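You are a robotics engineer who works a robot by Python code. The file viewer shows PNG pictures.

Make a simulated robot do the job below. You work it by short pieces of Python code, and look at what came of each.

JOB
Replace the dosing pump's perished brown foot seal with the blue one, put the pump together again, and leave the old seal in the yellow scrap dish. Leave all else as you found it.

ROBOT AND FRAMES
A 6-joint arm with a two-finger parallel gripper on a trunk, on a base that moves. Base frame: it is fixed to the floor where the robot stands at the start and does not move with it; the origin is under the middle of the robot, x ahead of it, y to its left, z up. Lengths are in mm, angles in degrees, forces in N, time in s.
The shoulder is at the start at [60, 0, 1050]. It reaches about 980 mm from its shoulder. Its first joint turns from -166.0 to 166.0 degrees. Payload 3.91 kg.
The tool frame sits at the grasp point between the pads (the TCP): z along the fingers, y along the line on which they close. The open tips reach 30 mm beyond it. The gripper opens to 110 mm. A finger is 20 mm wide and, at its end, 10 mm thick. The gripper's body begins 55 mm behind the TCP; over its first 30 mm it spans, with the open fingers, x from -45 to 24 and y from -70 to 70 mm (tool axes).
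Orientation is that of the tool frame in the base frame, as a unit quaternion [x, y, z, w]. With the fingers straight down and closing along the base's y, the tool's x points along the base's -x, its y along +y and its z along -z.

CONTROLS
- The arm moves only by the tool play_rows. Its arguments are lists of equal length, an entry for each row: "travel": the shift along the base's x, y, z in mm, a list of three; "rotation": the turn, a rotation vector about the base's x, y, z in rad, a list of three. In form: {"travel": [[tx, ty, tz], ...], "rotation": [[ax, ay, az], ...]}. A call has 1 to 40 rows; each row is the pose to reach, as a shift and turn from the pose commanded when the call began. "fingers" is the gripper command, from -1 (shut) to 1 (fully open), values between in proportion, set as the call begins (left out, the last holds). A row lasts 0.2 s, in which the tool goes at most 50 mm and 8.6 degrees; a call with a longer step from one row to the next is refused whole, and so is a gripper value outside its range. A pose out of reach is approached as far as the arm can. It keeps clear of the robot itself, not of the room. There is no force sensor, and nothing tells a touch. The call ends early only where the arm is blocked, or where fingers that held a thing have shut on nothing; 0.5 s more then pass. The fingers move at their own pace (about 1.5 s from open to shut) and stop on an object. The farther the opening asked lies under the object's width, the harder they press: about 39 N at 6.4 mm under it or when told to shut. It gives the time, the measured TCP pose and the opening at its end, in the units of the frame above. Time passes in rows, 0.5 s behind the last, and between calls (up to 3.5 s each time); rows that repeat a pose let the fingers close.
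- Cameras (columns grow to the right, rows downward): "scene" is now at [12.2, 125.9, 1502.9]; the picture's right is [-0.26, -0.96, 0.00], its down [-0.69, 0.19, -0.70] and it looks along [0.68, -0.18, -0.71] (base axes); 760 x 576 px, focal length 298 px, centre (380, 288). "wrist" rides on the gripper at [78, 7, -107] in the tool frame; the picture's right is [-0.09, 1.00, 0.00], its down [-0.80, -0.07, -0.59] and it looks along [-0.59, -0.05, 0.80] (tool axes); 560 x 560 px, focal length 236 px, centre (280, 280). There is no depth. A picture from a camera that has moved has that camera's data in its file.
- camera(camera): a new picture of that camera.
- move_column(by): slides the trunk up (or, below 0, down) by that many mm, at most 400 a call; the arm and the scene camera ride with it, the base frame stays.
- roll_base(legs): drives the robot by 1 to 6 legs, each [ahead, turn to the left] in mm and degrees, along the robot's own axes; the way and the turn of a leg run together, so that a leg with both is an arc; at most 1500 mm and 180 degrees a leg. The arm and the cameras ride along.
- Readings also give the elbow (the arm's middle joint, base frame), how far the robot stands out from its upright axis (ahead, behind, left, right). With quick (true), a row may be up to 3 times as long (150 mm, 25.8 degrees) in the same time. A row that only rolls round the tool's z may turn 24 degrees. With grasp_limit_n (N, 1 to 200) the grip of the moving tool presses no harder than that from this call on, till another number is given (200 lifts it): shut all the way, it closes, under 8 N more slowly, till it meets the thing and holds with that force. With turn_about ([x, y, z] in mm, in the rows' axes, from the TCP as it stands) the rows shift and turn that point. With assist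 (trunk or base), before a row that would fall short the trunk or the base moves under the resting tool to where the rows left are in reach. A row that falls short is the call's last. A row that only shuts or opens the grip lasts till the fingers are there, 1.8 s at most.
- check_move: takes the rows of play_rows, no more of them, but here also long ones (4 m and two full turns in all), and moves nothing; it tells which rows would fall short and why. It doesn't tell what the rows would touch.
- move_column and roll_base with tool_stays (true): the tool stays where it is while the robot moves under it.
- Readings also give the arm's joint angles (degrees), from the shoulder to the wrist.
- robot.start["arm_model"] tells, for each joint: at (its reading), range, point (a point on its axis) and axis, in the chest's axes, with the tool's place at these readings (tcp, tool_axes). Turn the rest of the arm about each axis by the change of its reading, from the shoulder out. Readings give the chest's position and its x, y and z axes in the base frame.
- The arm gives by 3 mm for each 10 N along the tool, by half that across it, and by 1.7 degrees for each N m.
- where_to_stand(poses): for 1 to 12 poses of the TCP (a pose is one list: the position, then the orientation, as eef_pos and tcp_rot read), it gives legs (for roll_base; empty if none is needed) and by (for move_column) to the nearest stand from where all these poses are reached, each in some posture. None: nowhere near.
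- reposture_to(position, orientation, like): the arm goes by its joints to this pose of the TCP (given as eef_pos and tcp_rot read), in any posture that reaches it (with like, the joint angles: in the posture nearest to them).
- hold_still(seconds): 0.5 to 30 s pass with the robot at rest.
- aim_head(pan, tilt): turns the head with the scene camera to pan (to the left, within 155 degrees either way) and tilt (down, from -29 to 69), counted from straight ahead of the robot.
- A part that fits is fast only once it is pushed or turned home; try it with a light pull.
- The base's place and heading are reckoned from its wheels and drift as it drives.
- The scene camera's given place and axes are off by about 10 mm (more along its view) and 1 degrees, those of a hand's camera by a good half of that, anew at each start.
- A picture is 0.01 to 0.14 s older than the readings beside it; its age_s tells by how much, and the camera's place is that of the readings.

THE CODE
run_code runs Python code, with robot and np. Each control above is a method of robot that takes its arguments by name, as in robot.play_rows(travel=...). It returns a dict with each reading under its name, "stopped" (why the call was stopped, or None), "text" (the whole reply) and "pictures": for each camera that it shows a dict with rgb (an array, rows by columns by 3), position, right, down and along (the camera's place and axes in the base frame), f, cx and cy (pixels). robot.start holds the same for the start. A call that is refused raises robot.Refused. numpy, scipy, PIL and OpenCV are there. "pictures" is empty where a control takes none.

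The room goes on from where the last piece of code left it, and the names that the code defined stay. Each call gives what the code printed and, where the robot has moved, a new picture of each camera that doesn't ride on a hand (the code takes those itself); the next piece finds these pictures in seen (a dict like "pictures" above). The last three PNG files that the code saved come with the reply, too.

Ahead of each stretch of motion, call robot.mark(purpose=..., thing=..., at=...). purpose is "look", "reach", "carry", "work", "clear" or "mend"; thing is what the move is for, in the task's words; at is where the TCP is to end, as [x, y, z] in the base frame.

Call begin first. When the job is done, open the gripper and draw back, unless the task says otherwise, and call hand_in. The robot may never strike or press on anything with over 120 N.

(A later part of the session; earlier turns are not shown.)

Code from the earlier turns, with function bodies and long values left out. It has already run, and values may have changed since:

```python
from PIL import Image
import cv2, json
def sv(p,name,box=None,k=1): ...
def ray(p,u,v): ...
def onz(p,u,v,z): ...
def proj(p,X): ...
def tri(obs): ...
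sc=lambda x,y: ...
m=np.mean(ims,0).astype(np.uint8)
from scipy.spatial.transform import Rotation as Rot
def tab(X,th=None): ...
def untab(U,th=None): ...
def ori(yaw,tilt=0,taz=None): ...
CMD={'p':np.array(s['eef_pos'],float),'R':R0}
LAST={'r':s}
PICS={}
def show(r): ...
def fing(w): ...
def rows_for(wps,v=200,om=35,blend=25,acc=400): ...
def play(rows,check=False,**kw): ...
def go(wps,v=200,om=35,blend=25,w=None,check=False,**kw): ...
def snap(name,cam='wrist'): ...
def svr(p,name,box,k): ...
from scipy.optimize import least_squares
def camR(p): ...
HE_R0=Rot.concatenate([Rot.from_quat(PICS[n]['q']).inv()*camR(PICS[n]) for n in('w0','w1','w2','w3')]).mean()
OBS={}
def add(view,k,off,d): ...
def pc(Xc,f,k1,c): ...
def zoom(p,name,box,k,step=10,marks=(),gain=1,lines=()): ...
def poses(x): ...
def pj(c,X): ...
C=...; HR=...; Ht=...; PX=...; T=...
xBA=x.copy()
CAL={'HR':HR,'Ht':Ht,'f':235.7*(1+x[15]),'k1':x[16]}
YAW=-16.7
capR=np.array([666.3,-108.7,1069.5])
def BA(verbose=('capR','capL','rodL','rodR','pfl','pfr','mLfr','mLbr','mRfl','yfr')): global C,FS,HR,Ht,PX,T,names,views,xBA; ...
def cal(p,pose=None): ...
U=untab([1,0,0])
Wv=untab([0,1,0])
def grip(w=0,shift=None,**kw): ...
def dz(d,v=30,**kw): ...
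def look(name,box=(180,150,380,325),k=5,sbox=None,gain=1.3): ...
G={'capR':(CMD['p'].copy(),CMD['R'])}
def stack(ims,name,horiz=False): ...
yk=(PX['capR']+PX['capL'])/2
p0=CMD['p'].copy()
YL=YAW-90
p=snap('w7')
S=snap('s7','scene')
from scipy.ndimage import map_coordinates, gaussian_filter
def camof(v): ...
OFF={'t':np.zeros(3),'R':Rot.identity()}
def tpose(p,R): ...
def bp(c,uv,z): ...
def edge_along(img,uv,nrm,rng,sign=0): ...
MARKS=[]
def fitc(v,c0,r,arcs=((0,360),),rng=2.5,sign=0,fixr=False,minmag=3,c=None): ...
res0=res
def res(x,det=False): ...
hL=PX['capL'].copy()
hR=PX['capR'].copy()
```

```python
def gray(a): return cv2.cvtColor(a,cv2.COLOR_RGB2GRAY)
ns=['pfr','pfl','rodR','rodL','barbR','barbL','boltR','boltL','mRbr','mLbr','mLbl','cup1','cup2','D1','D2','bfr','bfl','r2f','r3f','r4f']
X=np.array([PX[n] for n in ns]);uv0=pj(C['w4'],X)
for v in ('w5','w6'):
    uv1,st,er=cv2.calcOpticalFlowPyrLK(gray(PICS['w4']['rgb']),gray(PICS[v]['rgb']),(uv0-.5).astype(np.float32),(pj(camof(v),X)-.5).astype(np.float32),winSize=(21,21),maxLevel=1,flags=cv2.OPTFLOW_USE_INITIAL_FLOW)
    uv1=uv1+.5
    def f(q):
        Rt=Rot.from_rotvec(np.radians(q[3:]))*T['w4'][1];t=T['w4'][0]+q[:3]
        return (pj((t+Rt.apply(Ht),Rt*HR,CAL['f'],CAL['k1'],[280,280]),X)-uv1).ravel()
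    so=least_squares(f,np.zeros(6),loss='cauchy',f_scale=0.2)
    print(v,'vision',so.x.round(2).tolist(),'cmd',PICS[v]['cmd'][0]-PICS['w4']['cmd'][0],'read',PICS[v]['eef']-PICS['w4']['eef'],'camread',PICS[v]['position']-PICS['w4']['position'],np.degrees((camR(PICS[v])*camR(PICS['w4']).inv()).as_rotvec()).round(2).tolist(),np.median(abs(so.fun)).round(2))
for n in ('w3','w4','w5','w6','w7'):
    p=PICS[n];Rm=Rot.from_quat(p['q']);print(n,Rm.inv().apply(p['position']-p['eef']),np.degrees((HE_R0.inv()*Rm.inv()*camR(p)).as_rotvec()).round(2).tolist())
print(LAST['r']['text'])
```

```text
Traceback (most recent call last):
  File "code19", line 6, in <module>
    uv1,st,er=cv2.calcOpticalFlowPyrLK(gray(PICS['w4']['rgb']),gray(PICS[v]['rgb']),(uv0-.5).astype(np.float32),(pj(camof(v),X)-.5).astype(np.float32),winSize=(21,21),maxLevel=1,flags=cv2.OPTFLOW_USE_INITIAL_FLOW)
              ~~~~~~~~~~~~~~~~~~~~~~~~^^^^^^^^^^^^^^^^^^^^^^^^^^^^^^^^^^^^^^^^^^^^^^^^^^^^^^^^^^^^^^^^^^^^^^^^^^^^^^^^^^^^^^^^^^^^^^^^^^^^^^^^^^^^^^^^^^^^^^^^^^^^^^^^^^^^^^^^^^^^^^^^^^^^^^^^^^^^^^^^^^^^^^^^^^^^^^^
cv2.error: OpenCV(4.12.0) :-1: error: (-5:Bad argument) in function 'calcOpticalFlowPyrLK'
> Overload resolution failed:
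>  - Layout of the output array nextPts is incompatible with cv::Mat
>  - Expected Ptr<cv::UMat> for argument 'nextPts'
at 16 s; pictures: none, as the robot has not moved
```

```python
def track(ref,v,X,c=None,h=9,sr=5):
    """find the world points X, as they look in picture ref, in picture v"""
    c=camof(v) if c is None else c;cr=camof(ref);A=gray(PICS[ref]['rgb']).astype(np.float32);B=gray(PICS[v]['rgb']).astype(np.float32);out=[]
    g=np.arange(-h,h+1.);gx,gy=np.meshgrid(g,g);g2=np.arange(-h-sr,h+sr+1.);Gx,Gy=np.meshgrid(g2,g2)
    for Xi in X:
        uv=pj(c,Xi)
        if not(h<uv[0]<560-h and h<uv[1]<310): out.append((uv,0));continue
        ur=pj(cr,bp(c,np.c_[gx.ravel()+uv[0],gy.ravel()+uv[1]],Xi[2]))
        t=map_coordinates(A,[ur[:,1]-.5,ur[:,0]-.5],order=1,mode='nearest').reshape(gx.shape).astype(np.float32)
        for it in range(2):
            im=map_coordinates(B,[Gy+uv[1]-.5,Gx+uv[0]-.5],order=1,mode='nearest').astype(np.float32)
            R_=cv2.matchTemplate(im,t,cv2.TM_CCOEFF_NORMED);j,i=np.unravel_index(R_[1:-1,1:-1].argmax(),(2*sr-1,2*sr-1));i+=1;j+=1
            sp=lambda a,b,c_:np.clip(0.5*(a-c_)/min(a-2*b+c_,-1e-9),-1,1)
            uv=uv+[i-sr+sp(*R_[j,i-1:i+2]),j-sr+sp(*R_[j-1:j+2,i])]
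        out.append((uv,R_[j,i]))
    return np.array([o[0] for o in out]),np.array([o[1] for o in out])
def vpose(v,ref,X,thr=0.9,store=True):
    p=PICS[v];t0,Rt0=p['eef'],Rot.from_quat(p['q'])
    mk=lambda t,Rt:(t+Rt.apply(CAL['Ht']),Rt*CAL['HR'],CAL['f'],CAL['k1'],[280,280])
    uv,sc_=track(ref,v,X,mk(t0,Rt0));ok=sc_>thr
    f=lambda q:np.r_[(pj(mk(t0+q[:3],Rot.from_rotvec(np.radians(q[3:]))*Rt0),X[ok])-uv[ok]).ravel()/0.25,q/[1,1,1,.15,.15,.15]]
    so=least_squares(f,np.zeros(6),loss='soft_l1');t,Rt=t0+so.x[:3],Rot.from_rotvec(np.radians(so.x[3:]))*Rt0
    print(v,'n',ok.sum(),'res',(np.median(abs(so.fun))*.25).round(2),'vis-cmd',(t-p['cmd'][0]).round(2).tolist(),np.degrees((Rt*Rot.from_quat(p['cmd'][1]).inv()).as_rotvec()).round(2).tolist(),'read-cmd',t0-p['cmd'][0],np.degrees((Rt0*Rot.from_quat(p['cmd'][1]).inv()).as_rotvec()).round(2).tolist())
    if store: C[v]=mk(t,Rt);T[v]=(t,Rt)
    return t,Rt
for v in ('w4','w5','w6','w3'): vpose(v,'w4',X,store=v in('w5','w6'))
for n in ('w3','w4','w5','w6','w7'):
    p=PICS[n];Rm=Rot.from_quat(p['q']);print(n,Rm.inv().apply(p['position']-p['eef']),np.degrees((HE_R0.inv()*Rm.inv()*camR(p)).as_rotvec()).round(2).tolist(), Rm.inv().apply(p['position']-p['cmd'][0]))
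print(LAST['r']['text'])
```

```text
w4 n 19 res 0.08 vis-cmd [-0.1, 0.5, 0.03] [-0.22, -0.1, 0.23] read-cmd [-0.4  0.2 -0.8] [-0.11, 0.02, 0.26]
w5 n 19 res 0.08 vis-cmd [-0.18, 0.26, 0.83] [-0.16, -0.11, 0.21] read-cmd [0.5 0.4 0.2] [-0.11, 0.02, 0.26]
w6 n 19 res 0.1 vis-cmd [-0.13, 0.35, -0.34] [-0.25, -0.05, 0.21] read-cmd [-0.5 -0.2  0.2] [-0.11, 0.02, 0.26]
w3 n 12 res 0.18 vis-cmd [-1.22, -0.31, -0.17] [-0.08, -0.08, 0.04] read-cmd [-0.3  0.6 -0.9] [-0.11, 0.07, 0.03]
w3 [  77.9    5.3 -106.2] [-0.1, 0.02, -0.07] [  78.4    5.8 -105.3]
w4 [  77.     6.1 -106.7] [-0.01, -0.13, 0.02] [  77.5    6.2 -105.9]
w5 [  77.8    4.1 -107. ] [-0.02, -0.03, -0.05] [  77.4    4.6 -107.2]
w6 [  77.2    6.7 -105.5] [-0.08, -0.09, -0.04] [  77.6    6.4 -105.7]
w7 [  77.7    7.  -105.8] [-0.07, -0.03, -0.02] [  76.1    7.4 -107.3]
t: 15.7
eef_pos: [675.5, -80.1, 1047.5]
tcp_rot: [0.802, 0.597, 0.001, 0.0]
width: 43.7
joint angles: [-10.6, 14.6, 0.0, 109.4, 0.0, 56.0, 100.4]
elbow: [349.6, -43.6, 1429.3]
joints allow a turn about the tool's z of: [70.0, -270.0]
trunk travel left (down, up): [-475.0, 135.0]
robot x, y, heading: [154.9, -12.3, -17.0]
stands out: [574.0, 260.0, 263.0, 263.0]
chest position: [155.1, -11.3, 1050.1]
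chest axes: [[0.9566, -0.2915, -0.0001], [0.2915, 0.9566, 0.0], [0.0001, 0.0, 1.0]]
head pan, tilt: [-15.2, 45.2]
at 16 s; pictures: none, as the robot has not moved
```

```python
def intool(v,X):
    c=camof(v);Rt=c[1]*CAL['HR'].inv();t=c[0]-Rt.apply(CAL['Ht']);return Rt.inv().apply(np.asarray(X)-t)
print(intool('w7',bp(C['w7'],np.array([(707,486),(786,955),(881,470),(903,945)])/3,1038)))
print('capL',intool('w7',bp(C['w7'],(798/3,632/3),1055.3)))
for z in (940,950,960,970): print(z,tab(bp(C['w5'],(278.7,192),z)))
robot.mark(purpose='work',thing='yoke with both pistons (draw out of the barrels)',at=(yk+[0,0,100]).tolist())
grip(0)
G['yoke']=(CMD['p'].copy(),CMD['R']);snap('w8')
dz(55,v=50)
p=look('w9',(170,0,390,325),3,sbox=(295,215,390,315))
```

```text
[[ 47.  -12.3   8.7]
 [-43.5 -14.    8.9]
 [ 46.9  11.2   8.8]
 [-42.7  10.9   8.9]]
capL [32.3 -0.9 -8.5]
940 [671.5  86.1 940. ]
950 [668.5  86.5 950. ]
960 [665.6  86.8 960. ]
970 [662.6  87.2 970. ]
t 16.4 pos [675.7, -80.0, 1047.8] err [ 0.1 -1.5  1.8] rerr [0.0, 0.0, 0.03] w 23.0 J [-10.7, 14.6, 0.0, 109.3, 0.0, 56.0, 100.4] stopped None
t 18.1 pos [675.7, -78.9, 1101.8] err [ 0.1 -0.4  0.8] rerr [0.07, -0.09, 0.03] w 23.0 J [-10.6, 11.4, 0.0, 104.6, 0.0, 64.0, 100.4] stopped None
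at 18 s; pictures: scene, a.png, b.png
```

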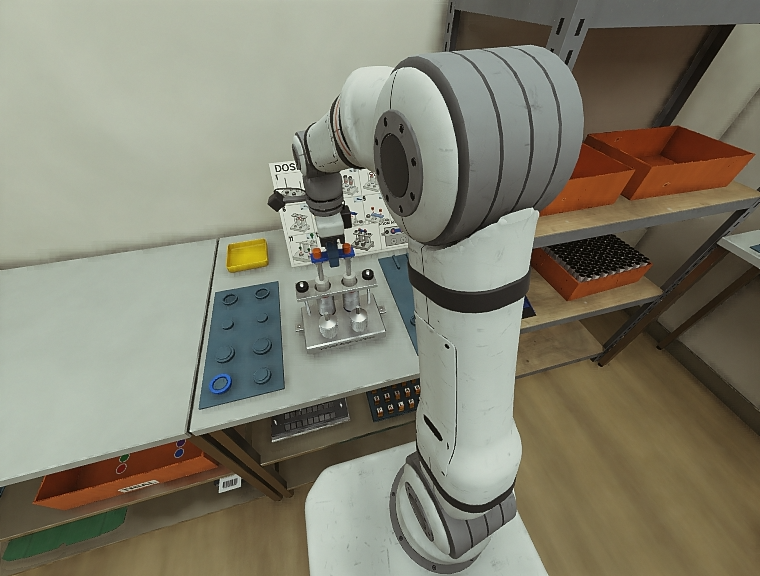

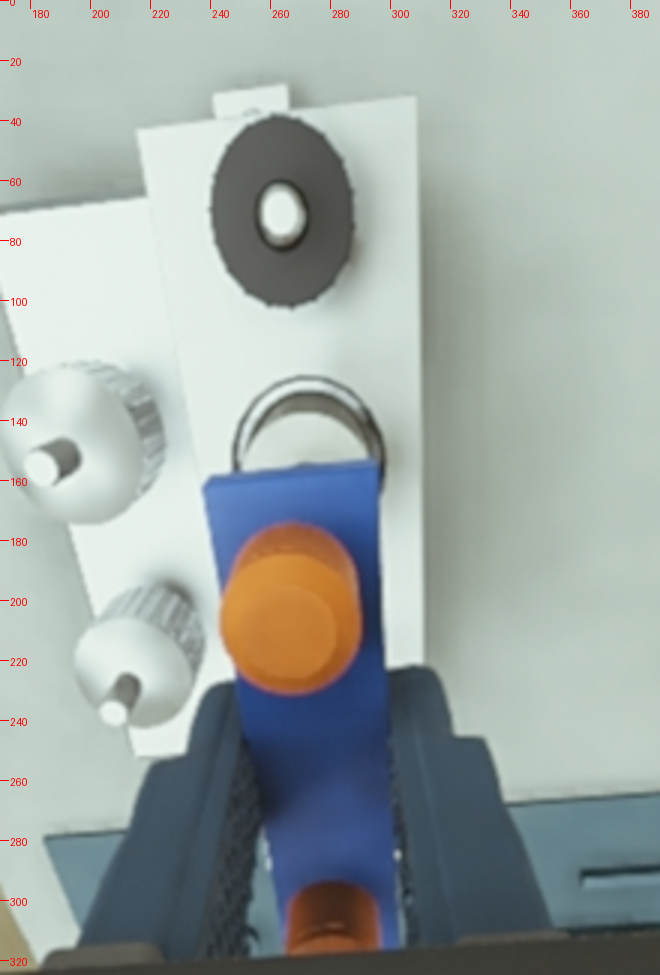

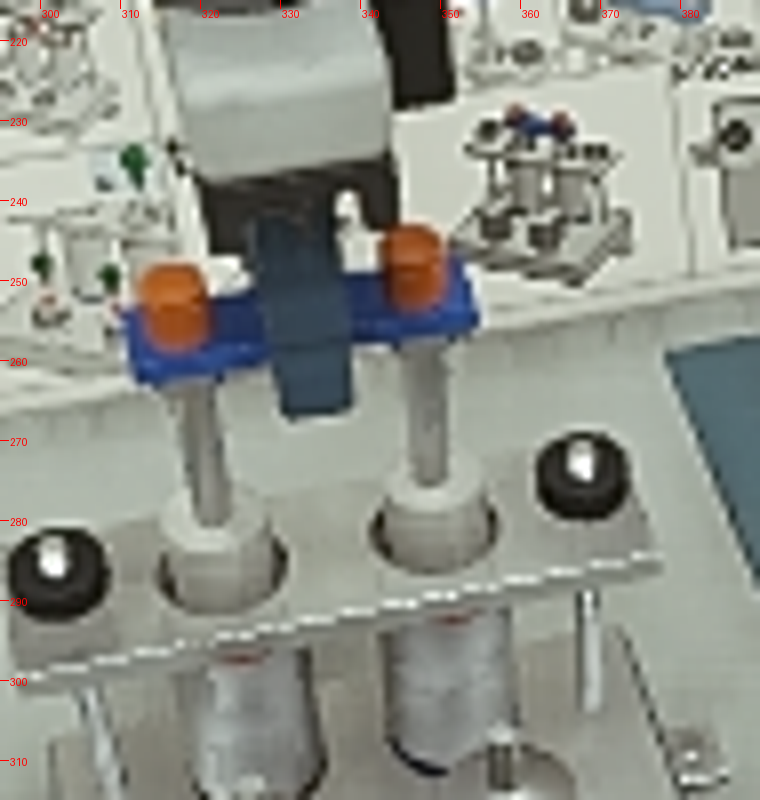

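```python
dz(42,v=60)
p=look('w10',(210,100,340,240),6,sbox=(295,205,390,315))
```

```text
t 19.6 pos [674.8, -80.2, 1144.3] err [-0.8 -1.7  1.3] rerr [0.0, 0.0, 0.03] w 23.0 J [-10.7, 9.6, 0.0, 100.1, 0.0, 70.3, 100.4] stopped None
at 20 s; pictures: scene, a.png, b.png
```

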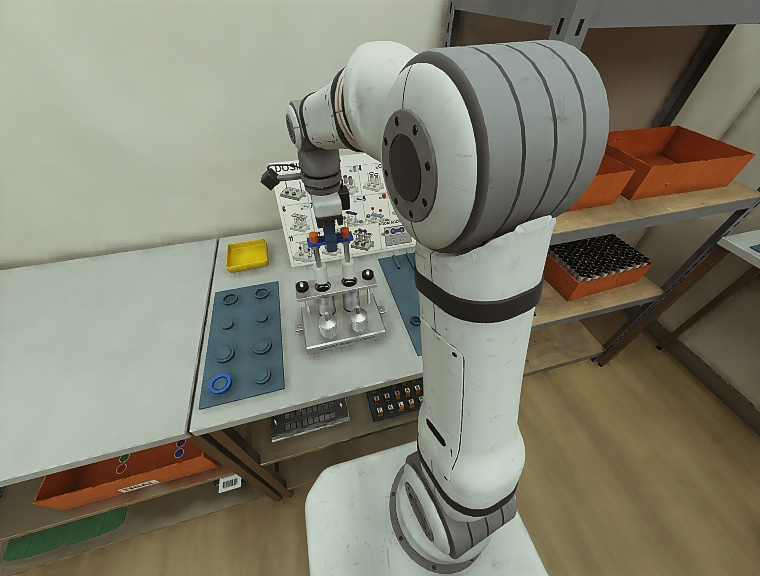

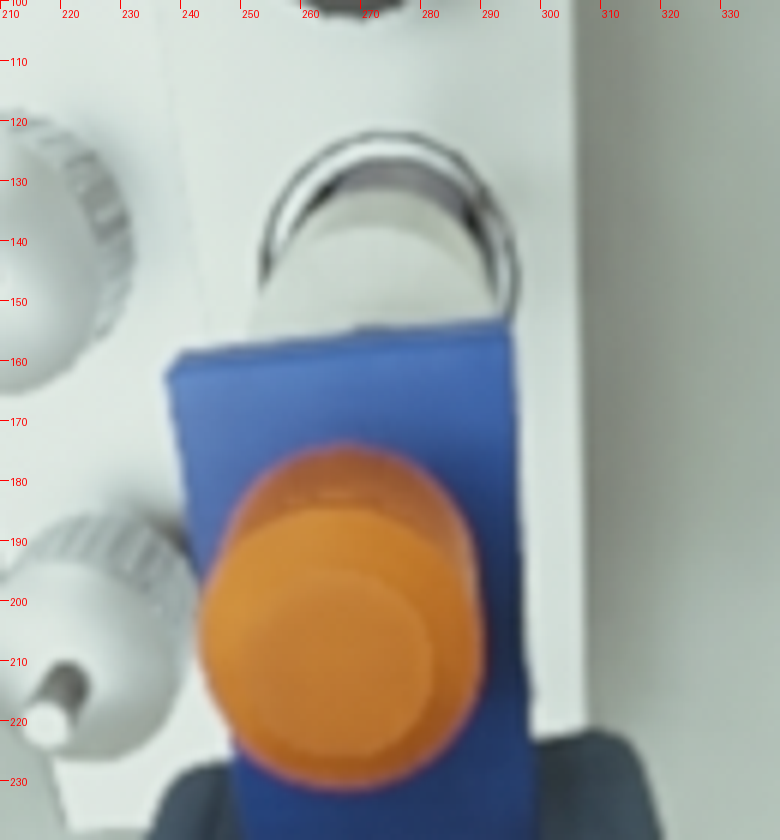

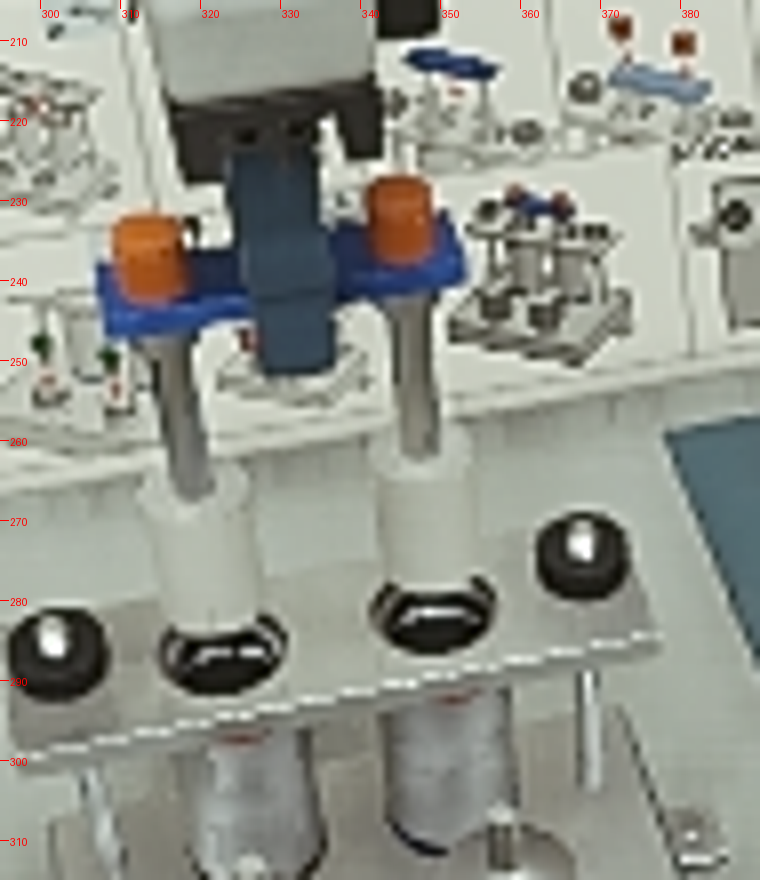

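```python
def circ(c0,r,a0=0,a1=360,st=10):
    an=np.radians(np.arange(a0,a1,st));return np.array(c0,float)+r*(np.outer(np.cos(an),U)+np.outer(np.sin(an),Wv))
bL=untab([668.9,151.0,0]);bR=untab([668.8,87.0,0]);cs=C['s3']
mk=[]
for b in (bL,bR):
    mk.append((pj(cs,circ(b+[0,0,1001.7],19,st=15)),'lime'))
    for z,col in ((1015,'red'),(1025,'blue')): mk.append((pj(cs,circ(b+[0,0,z],15,100,270,15)),col))
    mk.append((pj(cs,circ(b+[0,0,1065],15,st=20)),'magenta'));mk.append((pj(cs,circ(b+[0,0,1055.3+97],7,st=30)),'cyan'))
zoom(PICS['sw10'],'a.png',(305,224,365,296),16,marks=mk)
```

```text
at 20 s; pictures: a.png
```

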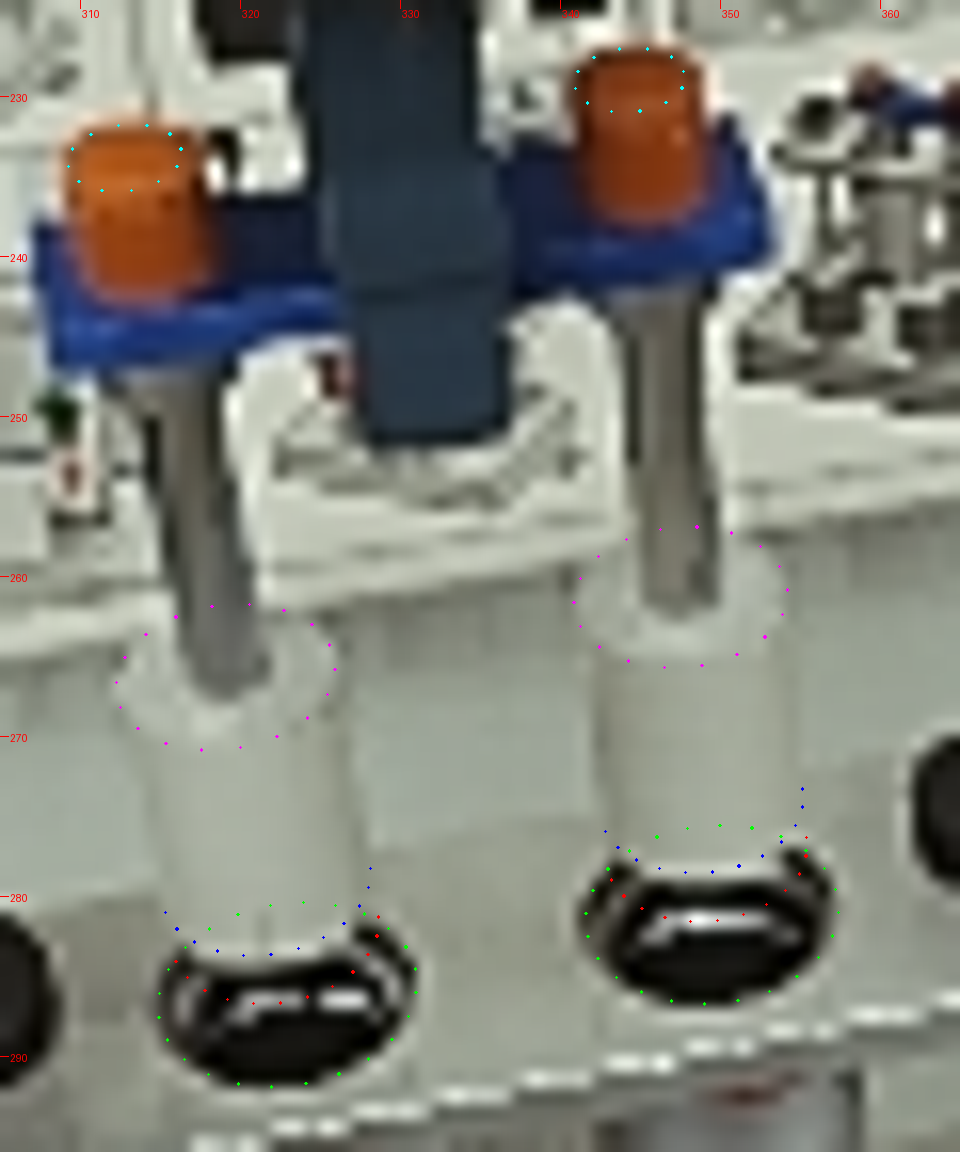

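```python
TP=lambda u,w,z:untab([u,w,z])
print(tab(CMD['p']))
park=TP(669.6,-105,1001.5)
robot.mark(purpose='carry',thing='yoke with both pistons (to the right mat)',at=park.tolist())
go([(TP(669.6,115,1166),None,80),(TP(669.6,-60,1166),None,140),(TP(669.6,-105,1110),None,140),(park+[0,0,18],None,120),(park,None,25)],blend=30)
p=look('w11',(170,60,390,325),3,sbox=(370,200,470,330))
```

```text
[ 669.6  119.  1143. ]
t 23.9 pos [611.4, -293.6, 1007.6] err [ 0.2 -0.6  6.1] rerr [-0.18, -0.14, 0.03] w 23.0 J [16.6, 19.1, 0.0, 109.8, 0.1, 50.9, 73.0] stopped None
at 24 s; pictures: scene, a.png, b.png
```

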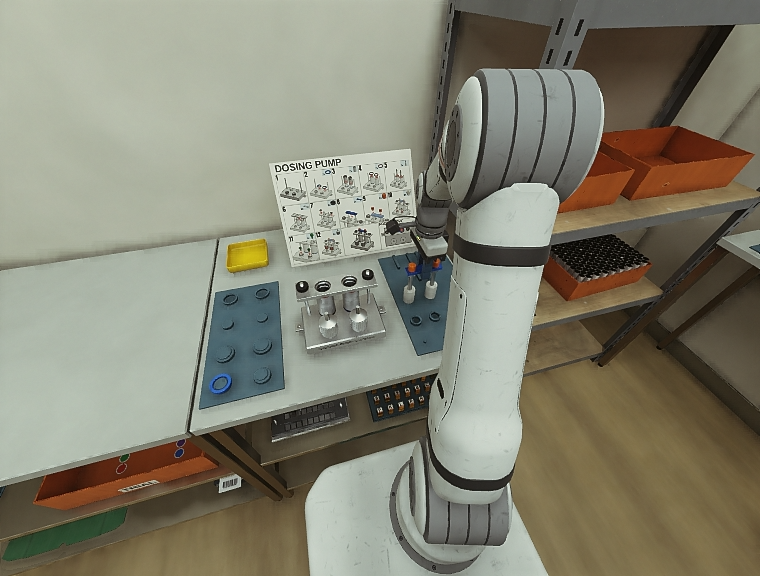

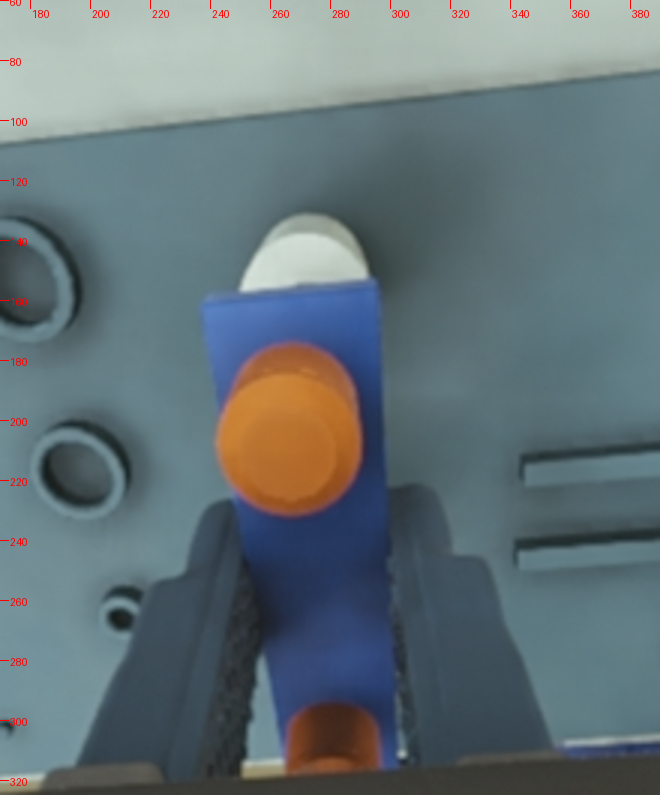

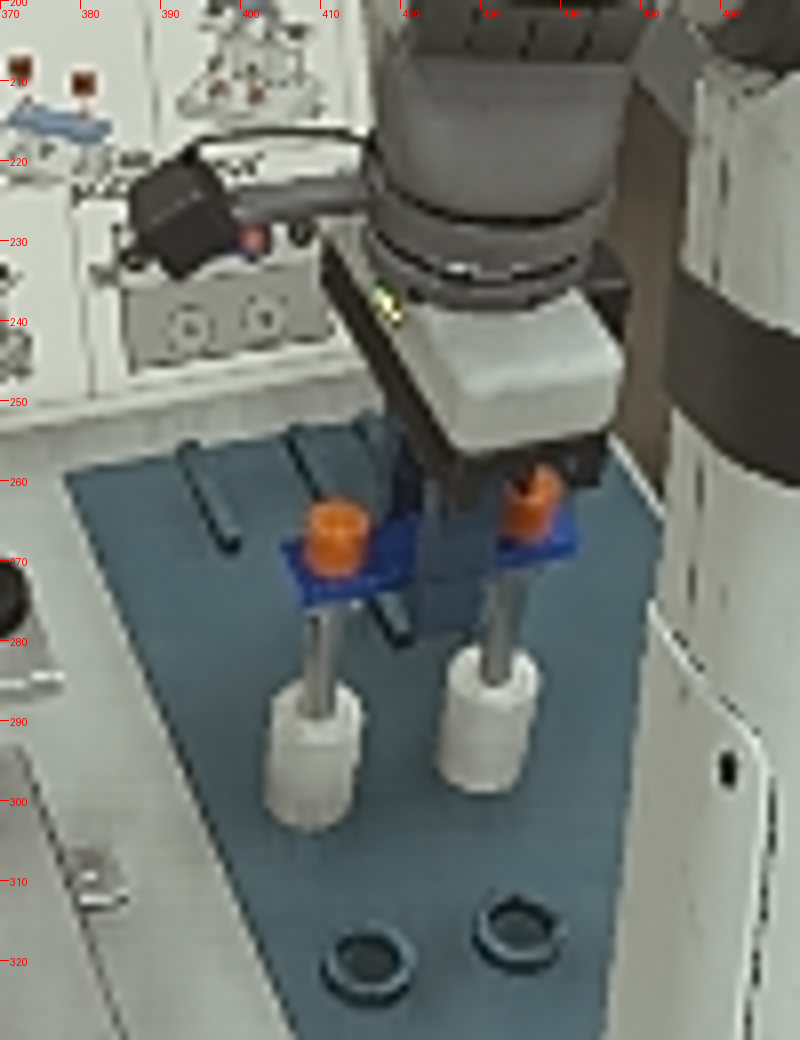

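```python
robot.mark(purpose='clear',thing='yoke with both pistons',at=(park+[0,0,60]).tolist())
dz(4.7,v=25)
snap('w12')
grip(46)
G['yokepark']=(CMD['p'].copy(),CMD['R']);snap('w13')
stack([zoom(PICS[n],None,(215,115,325,325),4,gain=1.3) for n in('w10','w12','w13')],'c.png',True)
nutR=TP(668.8,41,1033)
robot.mark(purpose='reach',thing='right black nut',at=nutR.tolist())
go([(CMD['p']+[0,0,52],None,100),(nutR+[0,0,45],ori(-172),150),(nutR+[0,0,30],ori(-180),100),(nutR+[0,0,3],None,50)],om=40,w=48)
p=snap('w14');zoom(p,'a.png',(0,0,560,340),3,step=20)
```

```text
t 24.6 pos [611.7, -293.7, 1007.6] err [ 0.5 -0.7  1.4] rerr [0.07, -0.09, 0.03] w 23.0 J [16.6, 19.1, 0.0, 109.7, 0.0, 51.2, 73.1] stopped None
t 25.4 pos [611.7, -292.5, 1006.6] err [0.5 0.5 0.4] rerr [0.07, -0.09, 0.03] w 45.7 J [16.6, 19.2, 0.0, 109.8, 0.0, 51.0, 73.1] stopped None
t 28.9 pos [651.9, -153.1, 1035.4] err [-0.5 -0.2 -0.6] rerr [0.0, -0.11, 0.11] w 49.0 J [-1.1, 14.2, 0.0, 111.8, 0.1, 53.8, 163.9] stopped None
at 29 s; pictures: scene, c.png, a.png
```

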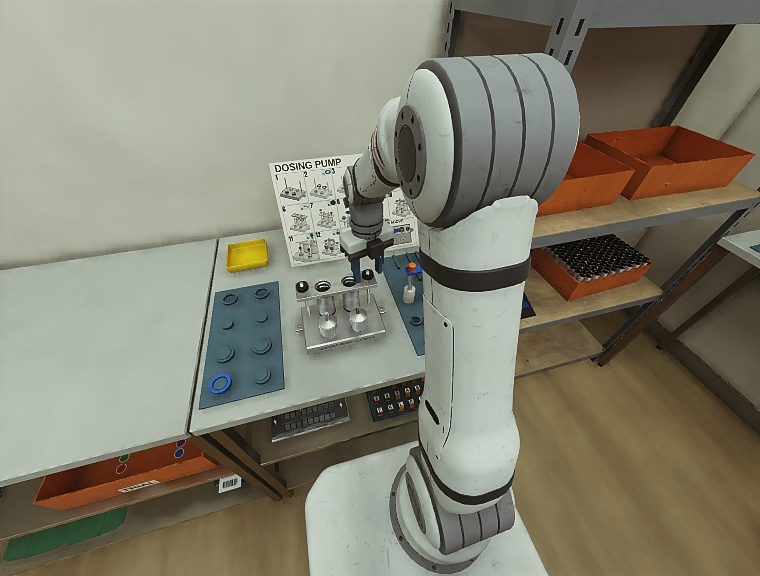

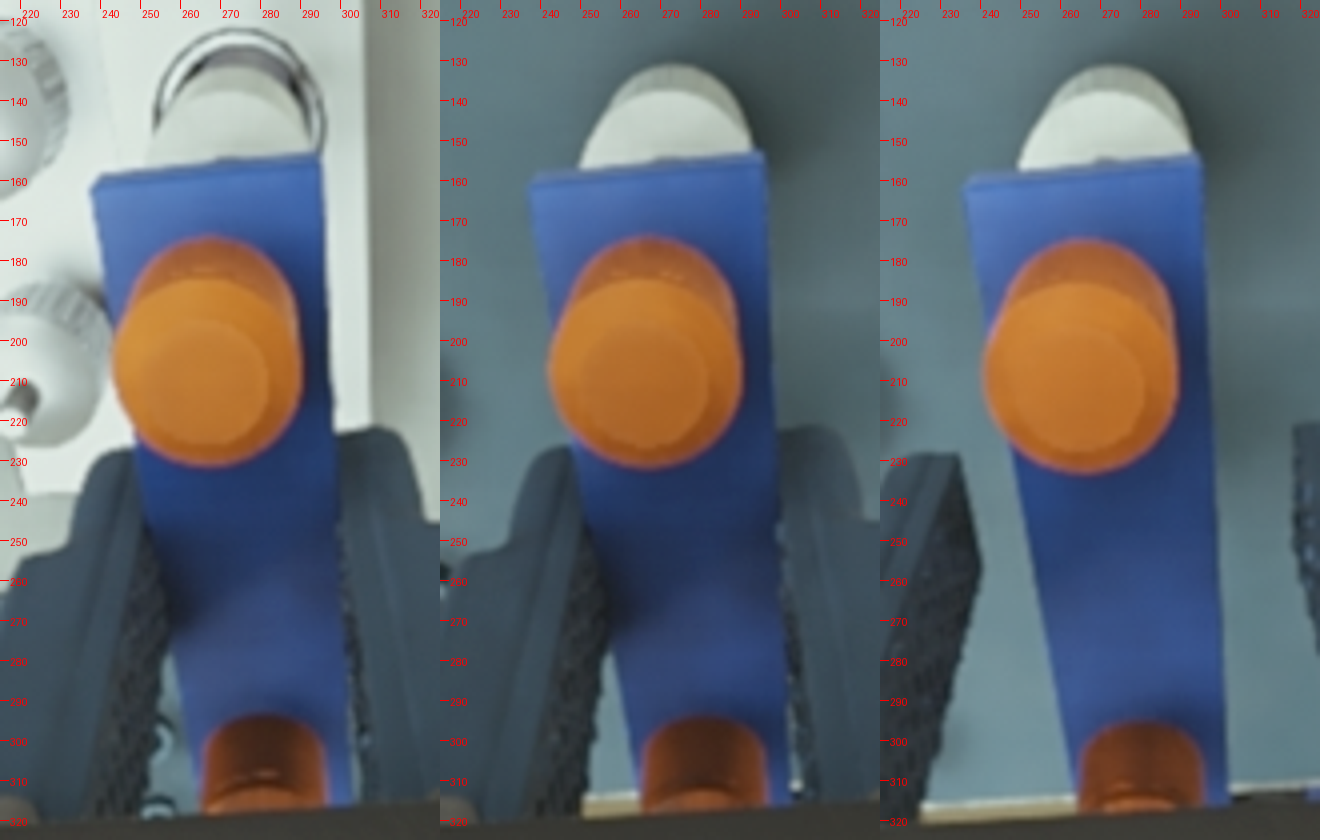

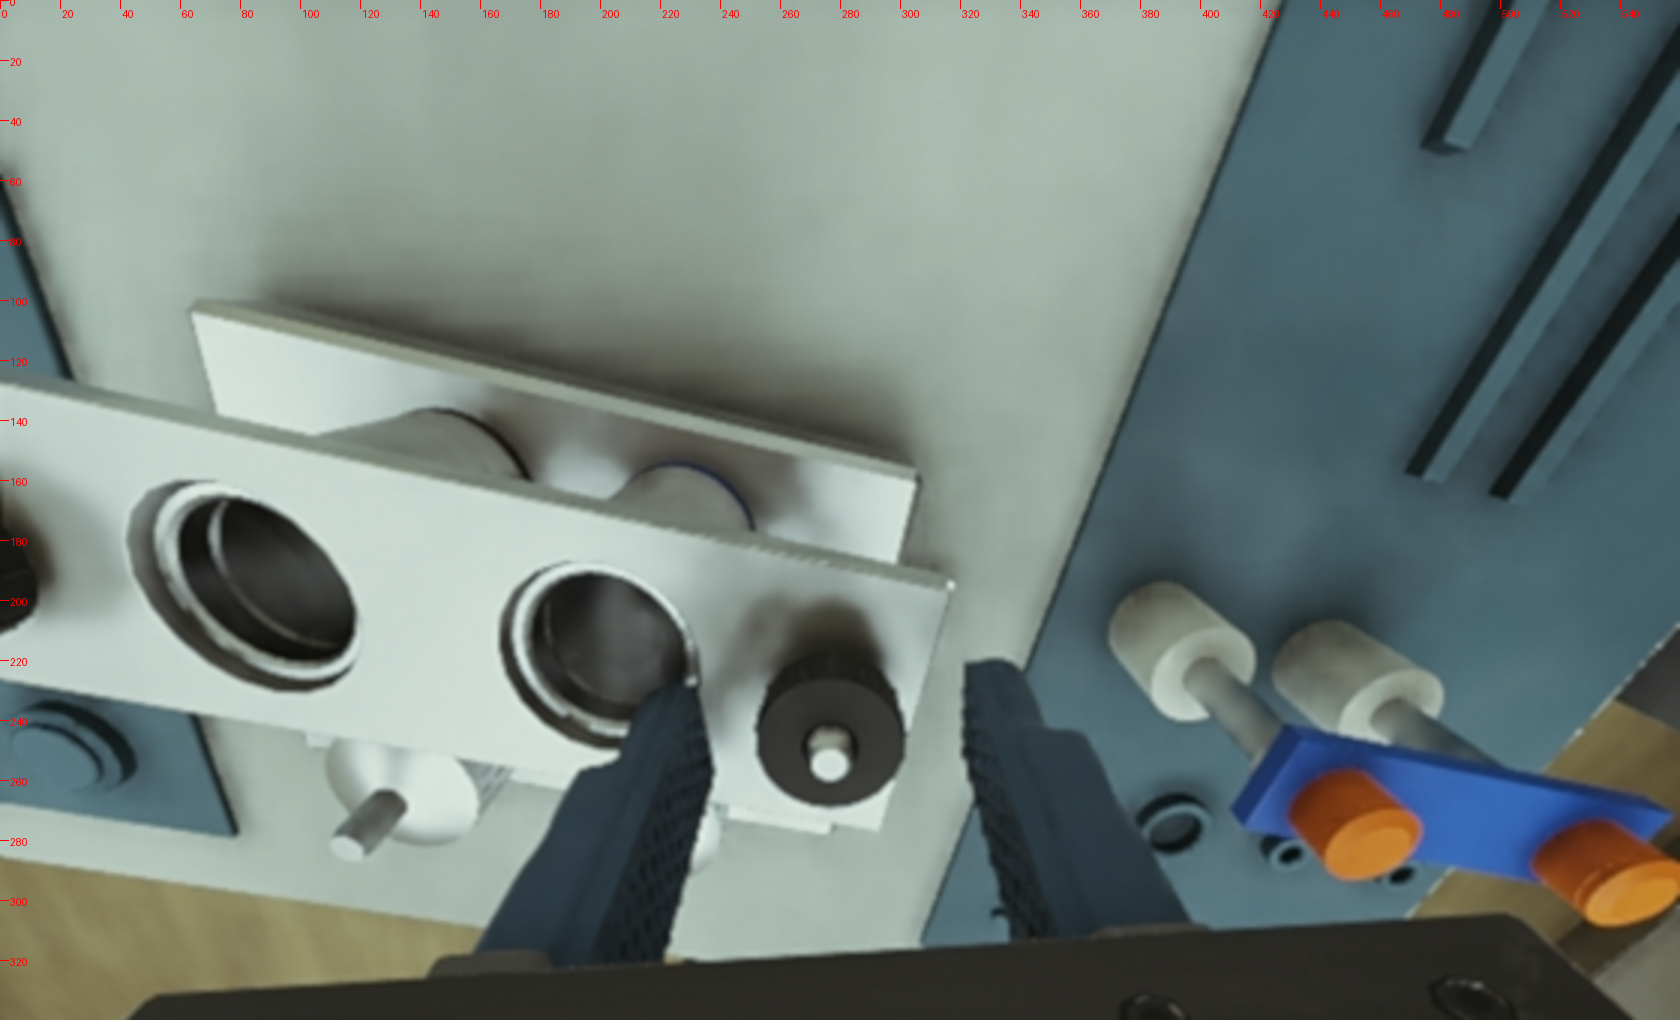

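```python
add('w14',3,(0,0),dict(rodR=(829,764),pfr=(879,830),barbL=(347,848),mLfr=(236,836),mRfl=(921,943),cup2=(1176,826),cup3=(1289,855),cup4=(1400,876),bfr=(829,833)))
add('w9',3,(170,0),dict(rodL=(280,210),pfl=(137,130),barbL=(40,467),barbR=(113,713),mRfl=(44,837),bfr=(135,756)))
MARKS.clear()
for v,n,b,arcs in [('w14','holeL',bL,((0,360),)),('w14','holeR',bR,((-80,170),)),('w4','holeL',bL,((100,260),)),('w4','holeR',bR,((100,260),))]:
    f_=fitc(v,b+[0,0,1001.7],19.1,arcs,sign=1,rng=2,fixr=v=='w4');print(v,n,f_,tab(f_[0]));OBS[v][n]=tuple(pj(camof(v),f_[0]))
    if n=='holeR' and v=='w14': M14=list(MARKS)
_C,_T=dict(C),dict(T)
def BA2(vb):
    global C,T
    _C,_T=dict(C),dict(T);BA(vb);res(xBA)
    for k in _C: C.setdefault(k,_C[k])
    for k in _T: T.setdefault(k,_T[k])
    print('OFF',OFF['t'],np.degrees(OFF['R'].as_rotvec()).round(2).tolist())
BA2(('holeL','holeR','rodL','rodR','pfl','pfr','bfl','bfr','mRfl','mLfr'))
MARKS.clear()
for z in (1011,1013,1015):
    print(z,[(v,tab(f_[0]),f_[1]) for v,n,arcs in [('w7','rodL',((0,360),)),('w9','rodL',((0,360),)),('w10','rodL',((0,360),)),('w14','rodR',((100,290),))] for f_ in [fitc(v,[*PX[n][:2],z],14.4,arcs,sign=1,rng=3)]])
print('rod in tool',intool('w14',PX['rodR']))
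zoom(PICS['w14'],'a.png',(160,175,340,285),6,marks=M14+MARKS[-2:],gain=1.4)
```

```text
w14 holeL (array([ 684. ,  -48.3, 1001.7]), 19.03, 0.09, 82) [ 669.   150.3 1001.7]
w14 holeR (array([ 665.6, -109.5, 1001.7]), 19.48, 0.07, 51) [ 669.    86.4 1001.7]
w4 holeL (array([ 683.9,  -47.5, 1001.7]), 19.1, 0.09, 34) [ 668.8  151.  1001.7]
w4 holeR (array([ 665.2, -108.8, 1001.7]), 19.1, 0.09, 40) [ 668.4   87.  1001.7]
cost 143.7 he [4.01, 5.17, 15.79, -0.34, -0.4, -0.13] [0.26, 0.58, 0.9, 0.1, 0.09, 0.1] fk [-0.0023, 0.002, -0.0133, 0.0017] fp [-0.6  2.5 -0.4]
{'w0': 0.29, 'w1': 0.31, 'w2': 0.31, 'w3': 0.4, 's3': 0.34, 's0': 0.22, 'w4': 0.35, 'w7': 0.74, 'w14': 0.45, 'w9': 0.26, 110.2: 0.37, 44.2: 0.47, 0: 0.24}
Ht [ 64.1   8.  -96.3]
w4 est-cmd [-0.2  0.6 -0.1] [-0.18, -0.08, 0.2]
w7 est-cmd [ 0.1 -1.   0.6] [-0.08, -0.05, 0.06]
w14 est-cmd [-0.1 -0.2 -0. ] [-0.03, -0.1, 0.17]
w9 est-cmd [ 0.  -1.   0.3] [-0.08, -0.08, 0.1]
holeL [ 684.   -47.2 1000.9] [ 668.7  151.4 1000.9] [0.4 0.5 1. ]
holeR [ 665.3 -108.8 1000.4] [ 668.5   87.  1000.4] [0.4 0.4 1. ]
rodL [ 697.8   -2.6 1021.5] [ 669.1  198.  1021.5] [0.4 0.5 1. ]
rodR [ 652.1 -152.7 1022.9] [ 668.5   41.1 1022.9] [0.3 0.3 1. ]
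pfl [ 675.8   20.9 1001.1] [ 641.3  214.2 1001.1] [0.4 0.5 1. ]
pfr [ 620.9 -160.6 1001.1] [ 640.9   24.6 1001.1] [0.3 0.3 1. ]
bfl [609.5  41.3 909.2] [571.9 214.7 909.2] [0.6 0.7 1.5]
bfr [ 554.  -141.2  908.8] [571.2  24.  908.8] [0.6 0.5 1.5]
mRfl [ 465.1 -177.9  882.7] [496.6 -36.7 882.7] [0.7 0.6 1.3]
mLfr [556.  121.1 883.5] [497.7 275.8 883.5] [0.8 0.9 1.4]
OFF [-0.2 -0.3  0.2] [-0.07, -0.05, 0.12]
1011 [('w7', array([ 668.7,  198.1, 1011. ]), 14.55), ('w9', array([ 668.9,  197.8, 1011. ]), 14.3), ('w10', array([ 668.9,  198. , 1011. ]), 14.11), ('w14', array([ 665.7,   40.5, 1011. ]), 14.54)]
1013 [('w7', array([ 668.9,  197.9, 1013. ]), 14.33), ('w9', array([ 669. ,  197.7, 1013. ]), 14.15), ('w10', array([ 668.9,  197.9, 1013. ]), 13.99), ('w14', array([ 666.8,   40.7, 1013. ]), 14.3)]
1015 [('w7', array([ 669. ,  197.6, 1015. ]), 14.11), ('w9', array([ 669.1,  197.5, 1015. ]), 13.99), ('w10', array([ 669. ,  197.7, 1015. ]), 13.86), ('w14', array([ 667.9,   40.9, 1015. ]), 14.06)]
rod in tool [-0.2 -0.4 13.1]
at 29 s; pictures: a.png
```

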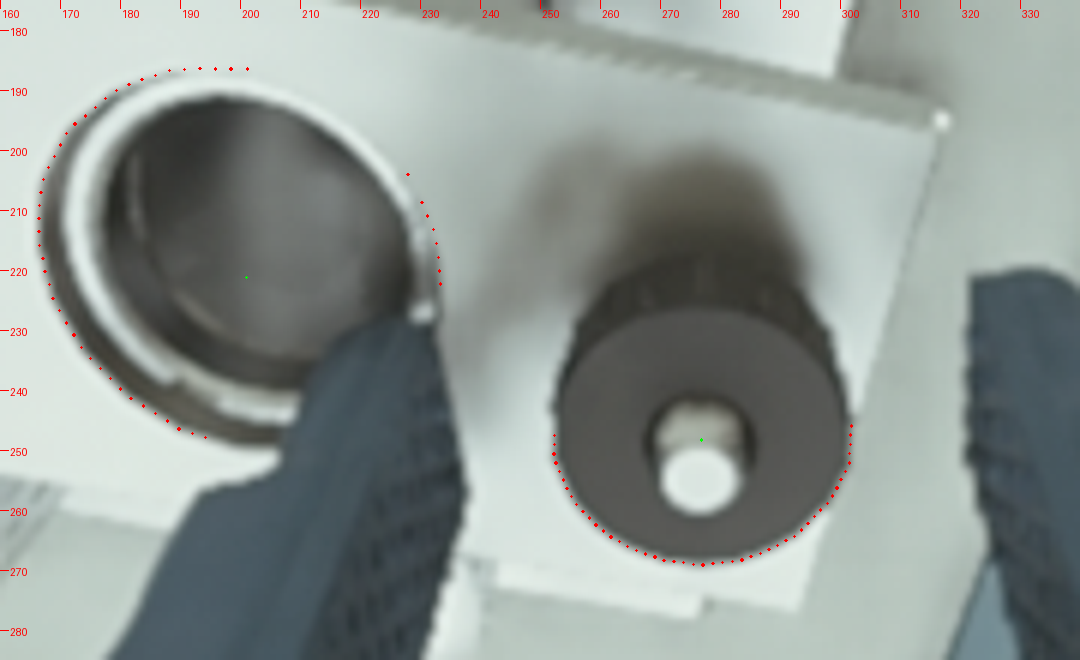

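```python
robot.mark(purpose='work',thing='right black nut (unscrew)',at=(nutR+[0,0,4]).tolist())
play([(CMD['p']+[-0.1,0.4,-2],CMD['R'])]*5,fingers=-1)
G['nutR']=(CMD['p'].copy(),CMD['R']);snap('w15')
def turn(deg,rise=0,rate=18,check=False,**kw):
    n=int(np.ceil(abs(deg)/rate))+1;w_=np.ones(n);w_[0]=w_[-1]=.5;fr=np.cumsum(w_)/w_.sum()
    tr=[[0,0,rise*f] for f in fr];ro=[[0,0,np.radians(deg*f)] for f in fr]
    if check: print(robot.check_move(travel=tr,rotation=ro)['text']);return
    r=robot.play_rows(travel=tr,rotation=ro,**kw)
    if r['stopped']: print('!!!!',r['text'])
    CMD['p']=CMD['p']+[0,0,rise];CMD['R']=Rot.from_euler('z',deg,degrees=True)*CMD['R'];show(r);return r
turn(150,1.0,check=True)
turn(150,1.0)
snap('w16')
stack([zoom(PICS[n],None,(230,200,325,285),7,gain=1.8) for n in('w15','w16')],'a.png',True)
```

```text
t 30.0 pos [651.1, -152.7, 1033.7] err [-1.2 -0.2 -0.3] rerr [0.0, -0.11, 0.34] w 25.5 J [-1.1, 14.2, 0.0, 112.2, 0.0, 53.4, 163.9] stopped None
every row is in reach
t 32.5 pos [652.6, -153.5, 1035.8] err [ 0.3 -1.   0.8] rerr [0.09, 0.33, 0.09] w 25.1 J [-1.2, 14.5, 0.0, 111.7, -0.2, 54.0, 14.2] stopped None
at 32 s; pictures: scene, a.png
```

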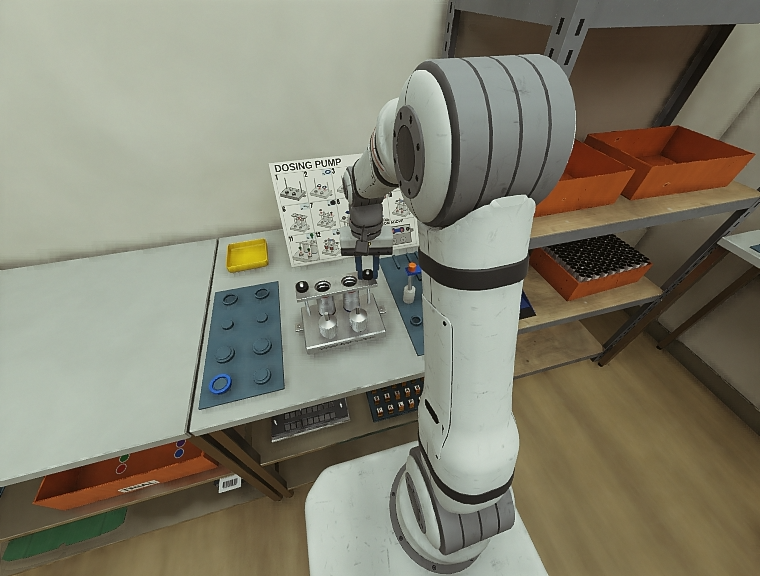

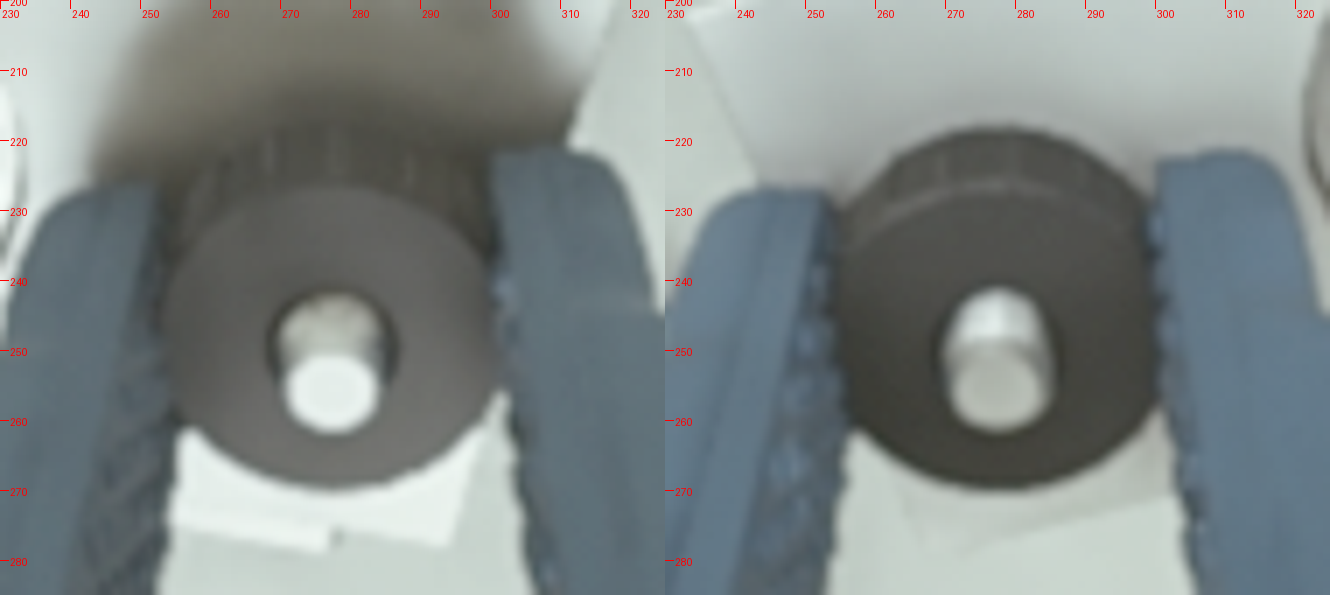

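```python
turn(180,2.0)
snap('w17')
stack([zoom(PICS[n],None,(245,210,310,280),7,gain=1.8) for n in('w15','w16','w17')],'a.png',True)
def nutrod(v):
    """in a virtual level tool frame: nut top centre and rod top centre"""
    Rt=ori(YAW);c=(Rt.apply(CAL['Ht']),Rt*CAL['HR'],CAL['f'],CAL['k1'],[280,280])
    n=fitc(v,[0,0,-18.5],14,((-50,54),),sign=1,rng=3,fixr=True,c=c)
    return n,c
for v in ('w15','w16','w17'):
    n,c=nutrod(v);r_=fitc(v,[0,0,-11],3.5,((-70,74),),sign=-1,rng=2.5,c=c)
    print(v,tab(n[0]).round(2).tolist(),n[1:],tab(r_[0]).round(2).tolist(),r_[1:],'far edge gap',round(tab(n[0])[0]+n[1]-tab(r_[0])[0]-r_[1],2))
```

```text
t 35.0 pos [651.2, -152.3, 1035.7] err [-1.1  0.2 -1.3] rerr [0.11, -0.03, 0.23] w 25.1 J [-1.1, 14.2, 0.0, 112.0, 0.1, 53.7, -166.2] stopped None
w15 [0.09, 0.09, -18.5] (14.0, 0.06, 26) [-0.05, 0.22, -11.0] (3.29, 0.02, 36) far edge gap 10.84
w16 [0.28, 0.19, -18.5] (14.0, 0.03, 26) [-0.6, 0.34, -11.0] (3.62, 0.03, 36) far edge gap 11.26
w17 [0.25, 0.14, -18.5] (14.0, 0.03, 26) [-0.61, 0.26, -11.0] (3.32, 0.03, 36) far edge gap 11.54
at 35 s; pictures: scene, a.png
```

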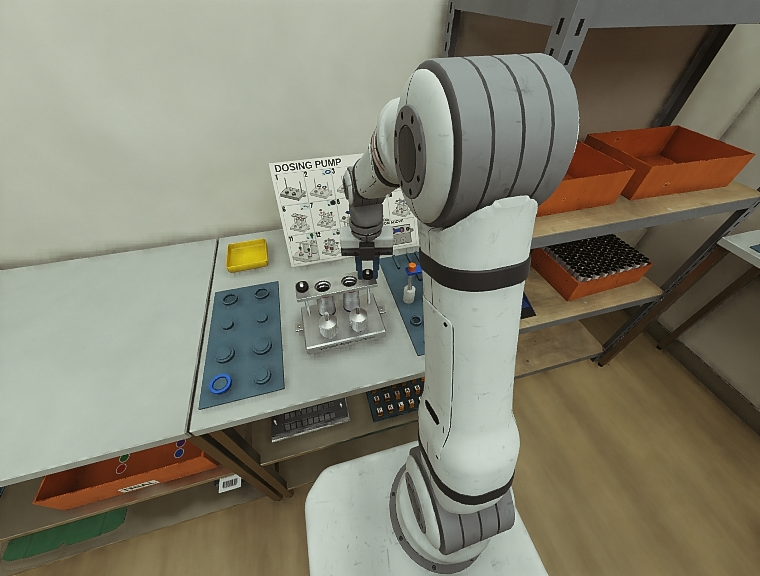

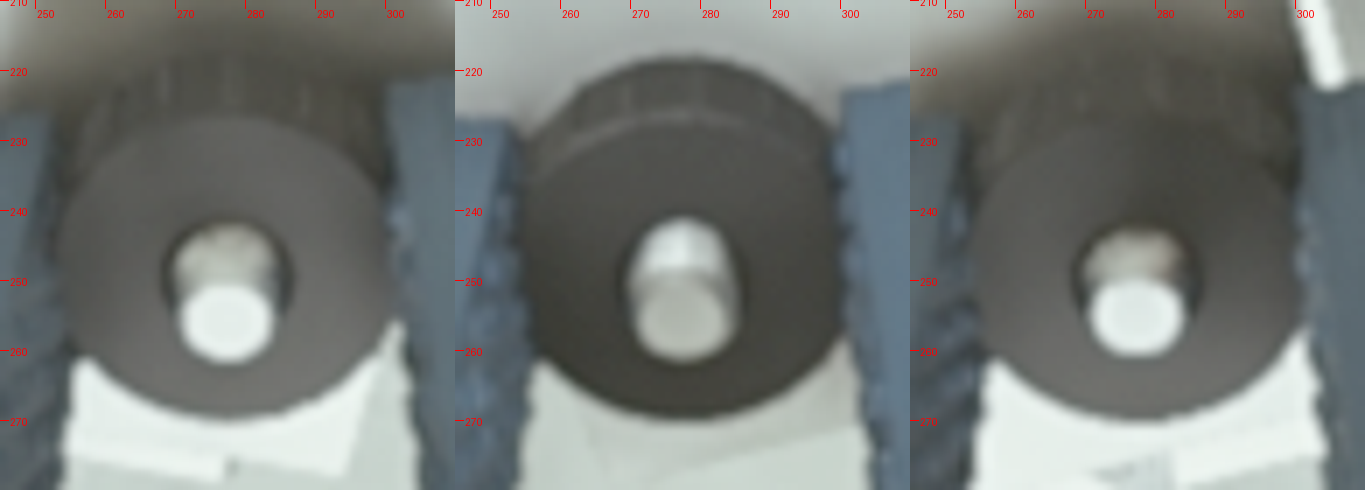

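```python
def gap(v):
    n,c=nutrod(v);r_=fitc(v,[0,0,-11]-U*GAP0[0],3.4,((-70,74),),sign=-1,rng=3,c=c)
    g_=tab(n[0])[0]+n[1]-tab(r_[0])[0]-r_[1]
    print(v,'nut',tab(n[0])[:2].round(2).tolist(),'rod',tab(r_[0])[:2].round(2).tolist(),r_[1:],'rise est',round((g_-10.84)/0.6,2));return (g_-10.84)/0.6
GAP0=[1.0]
def regrip(back,dz0=0,w=38):
    play([(CMD['p']+[0,0,dz0],CMD['R'])]*2,fingers=fing(w))
    assert LAST['r']['width']>33
    turn(back,0,rate=23.6)
    grip(0)
regrip(-330,-1.8)
turn(330,3.2,rate=21)
snap('w18');gap('w18')
stack([zoom(PICS[n],None,(245,210,310,280),6,gain=1.8) for n in('w17','w18')],'a.png',True)
```

```text
t 35.9 pos [652.7, -151.9, 1035.5] err [0.4 0.6 0.3] rerr [0.11, -0.03, 0.23] w 38.1 J [-1.1, 14.2, 0.0, 111.8, 0.1, 53.8, -166.2] stopped None
t 39.4 pos [652.1, -153.2, 1036.5] err [-0.2 -0.7  1.3] rerr [0.11, 0.0, -0.11] w 38.1 J [-1.1, 14.3, 0.0, 111.8, 0.2, 53.8, 164.1] stopped None
t 39.9 pos [652.3, -153.0, 1036.3] err [ 0.  -0.5  1.1] rerr [0.11, 0.0, -0.11] w 26.4 J [-1.1, 14.3, 0.0, 111.8, 0.2, 53.8, 164.1] stopped None
t 43.7 pos [652.8, -153.6, 1037.3] err [ 0.5 -1.1 -1.1] rerr [-0.06, -0.22, 0.34] w 26.3 J [-1.1, 14.1, 0.0, 111.9, 0.1, 53.8, -166.2] stopped None
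w18 nut [0.73, 0.12] rod [-0.79, 0.34] (3.31, 0.02, 36) rise est 2.29
at 44 s; pictures: scene, a.png
```

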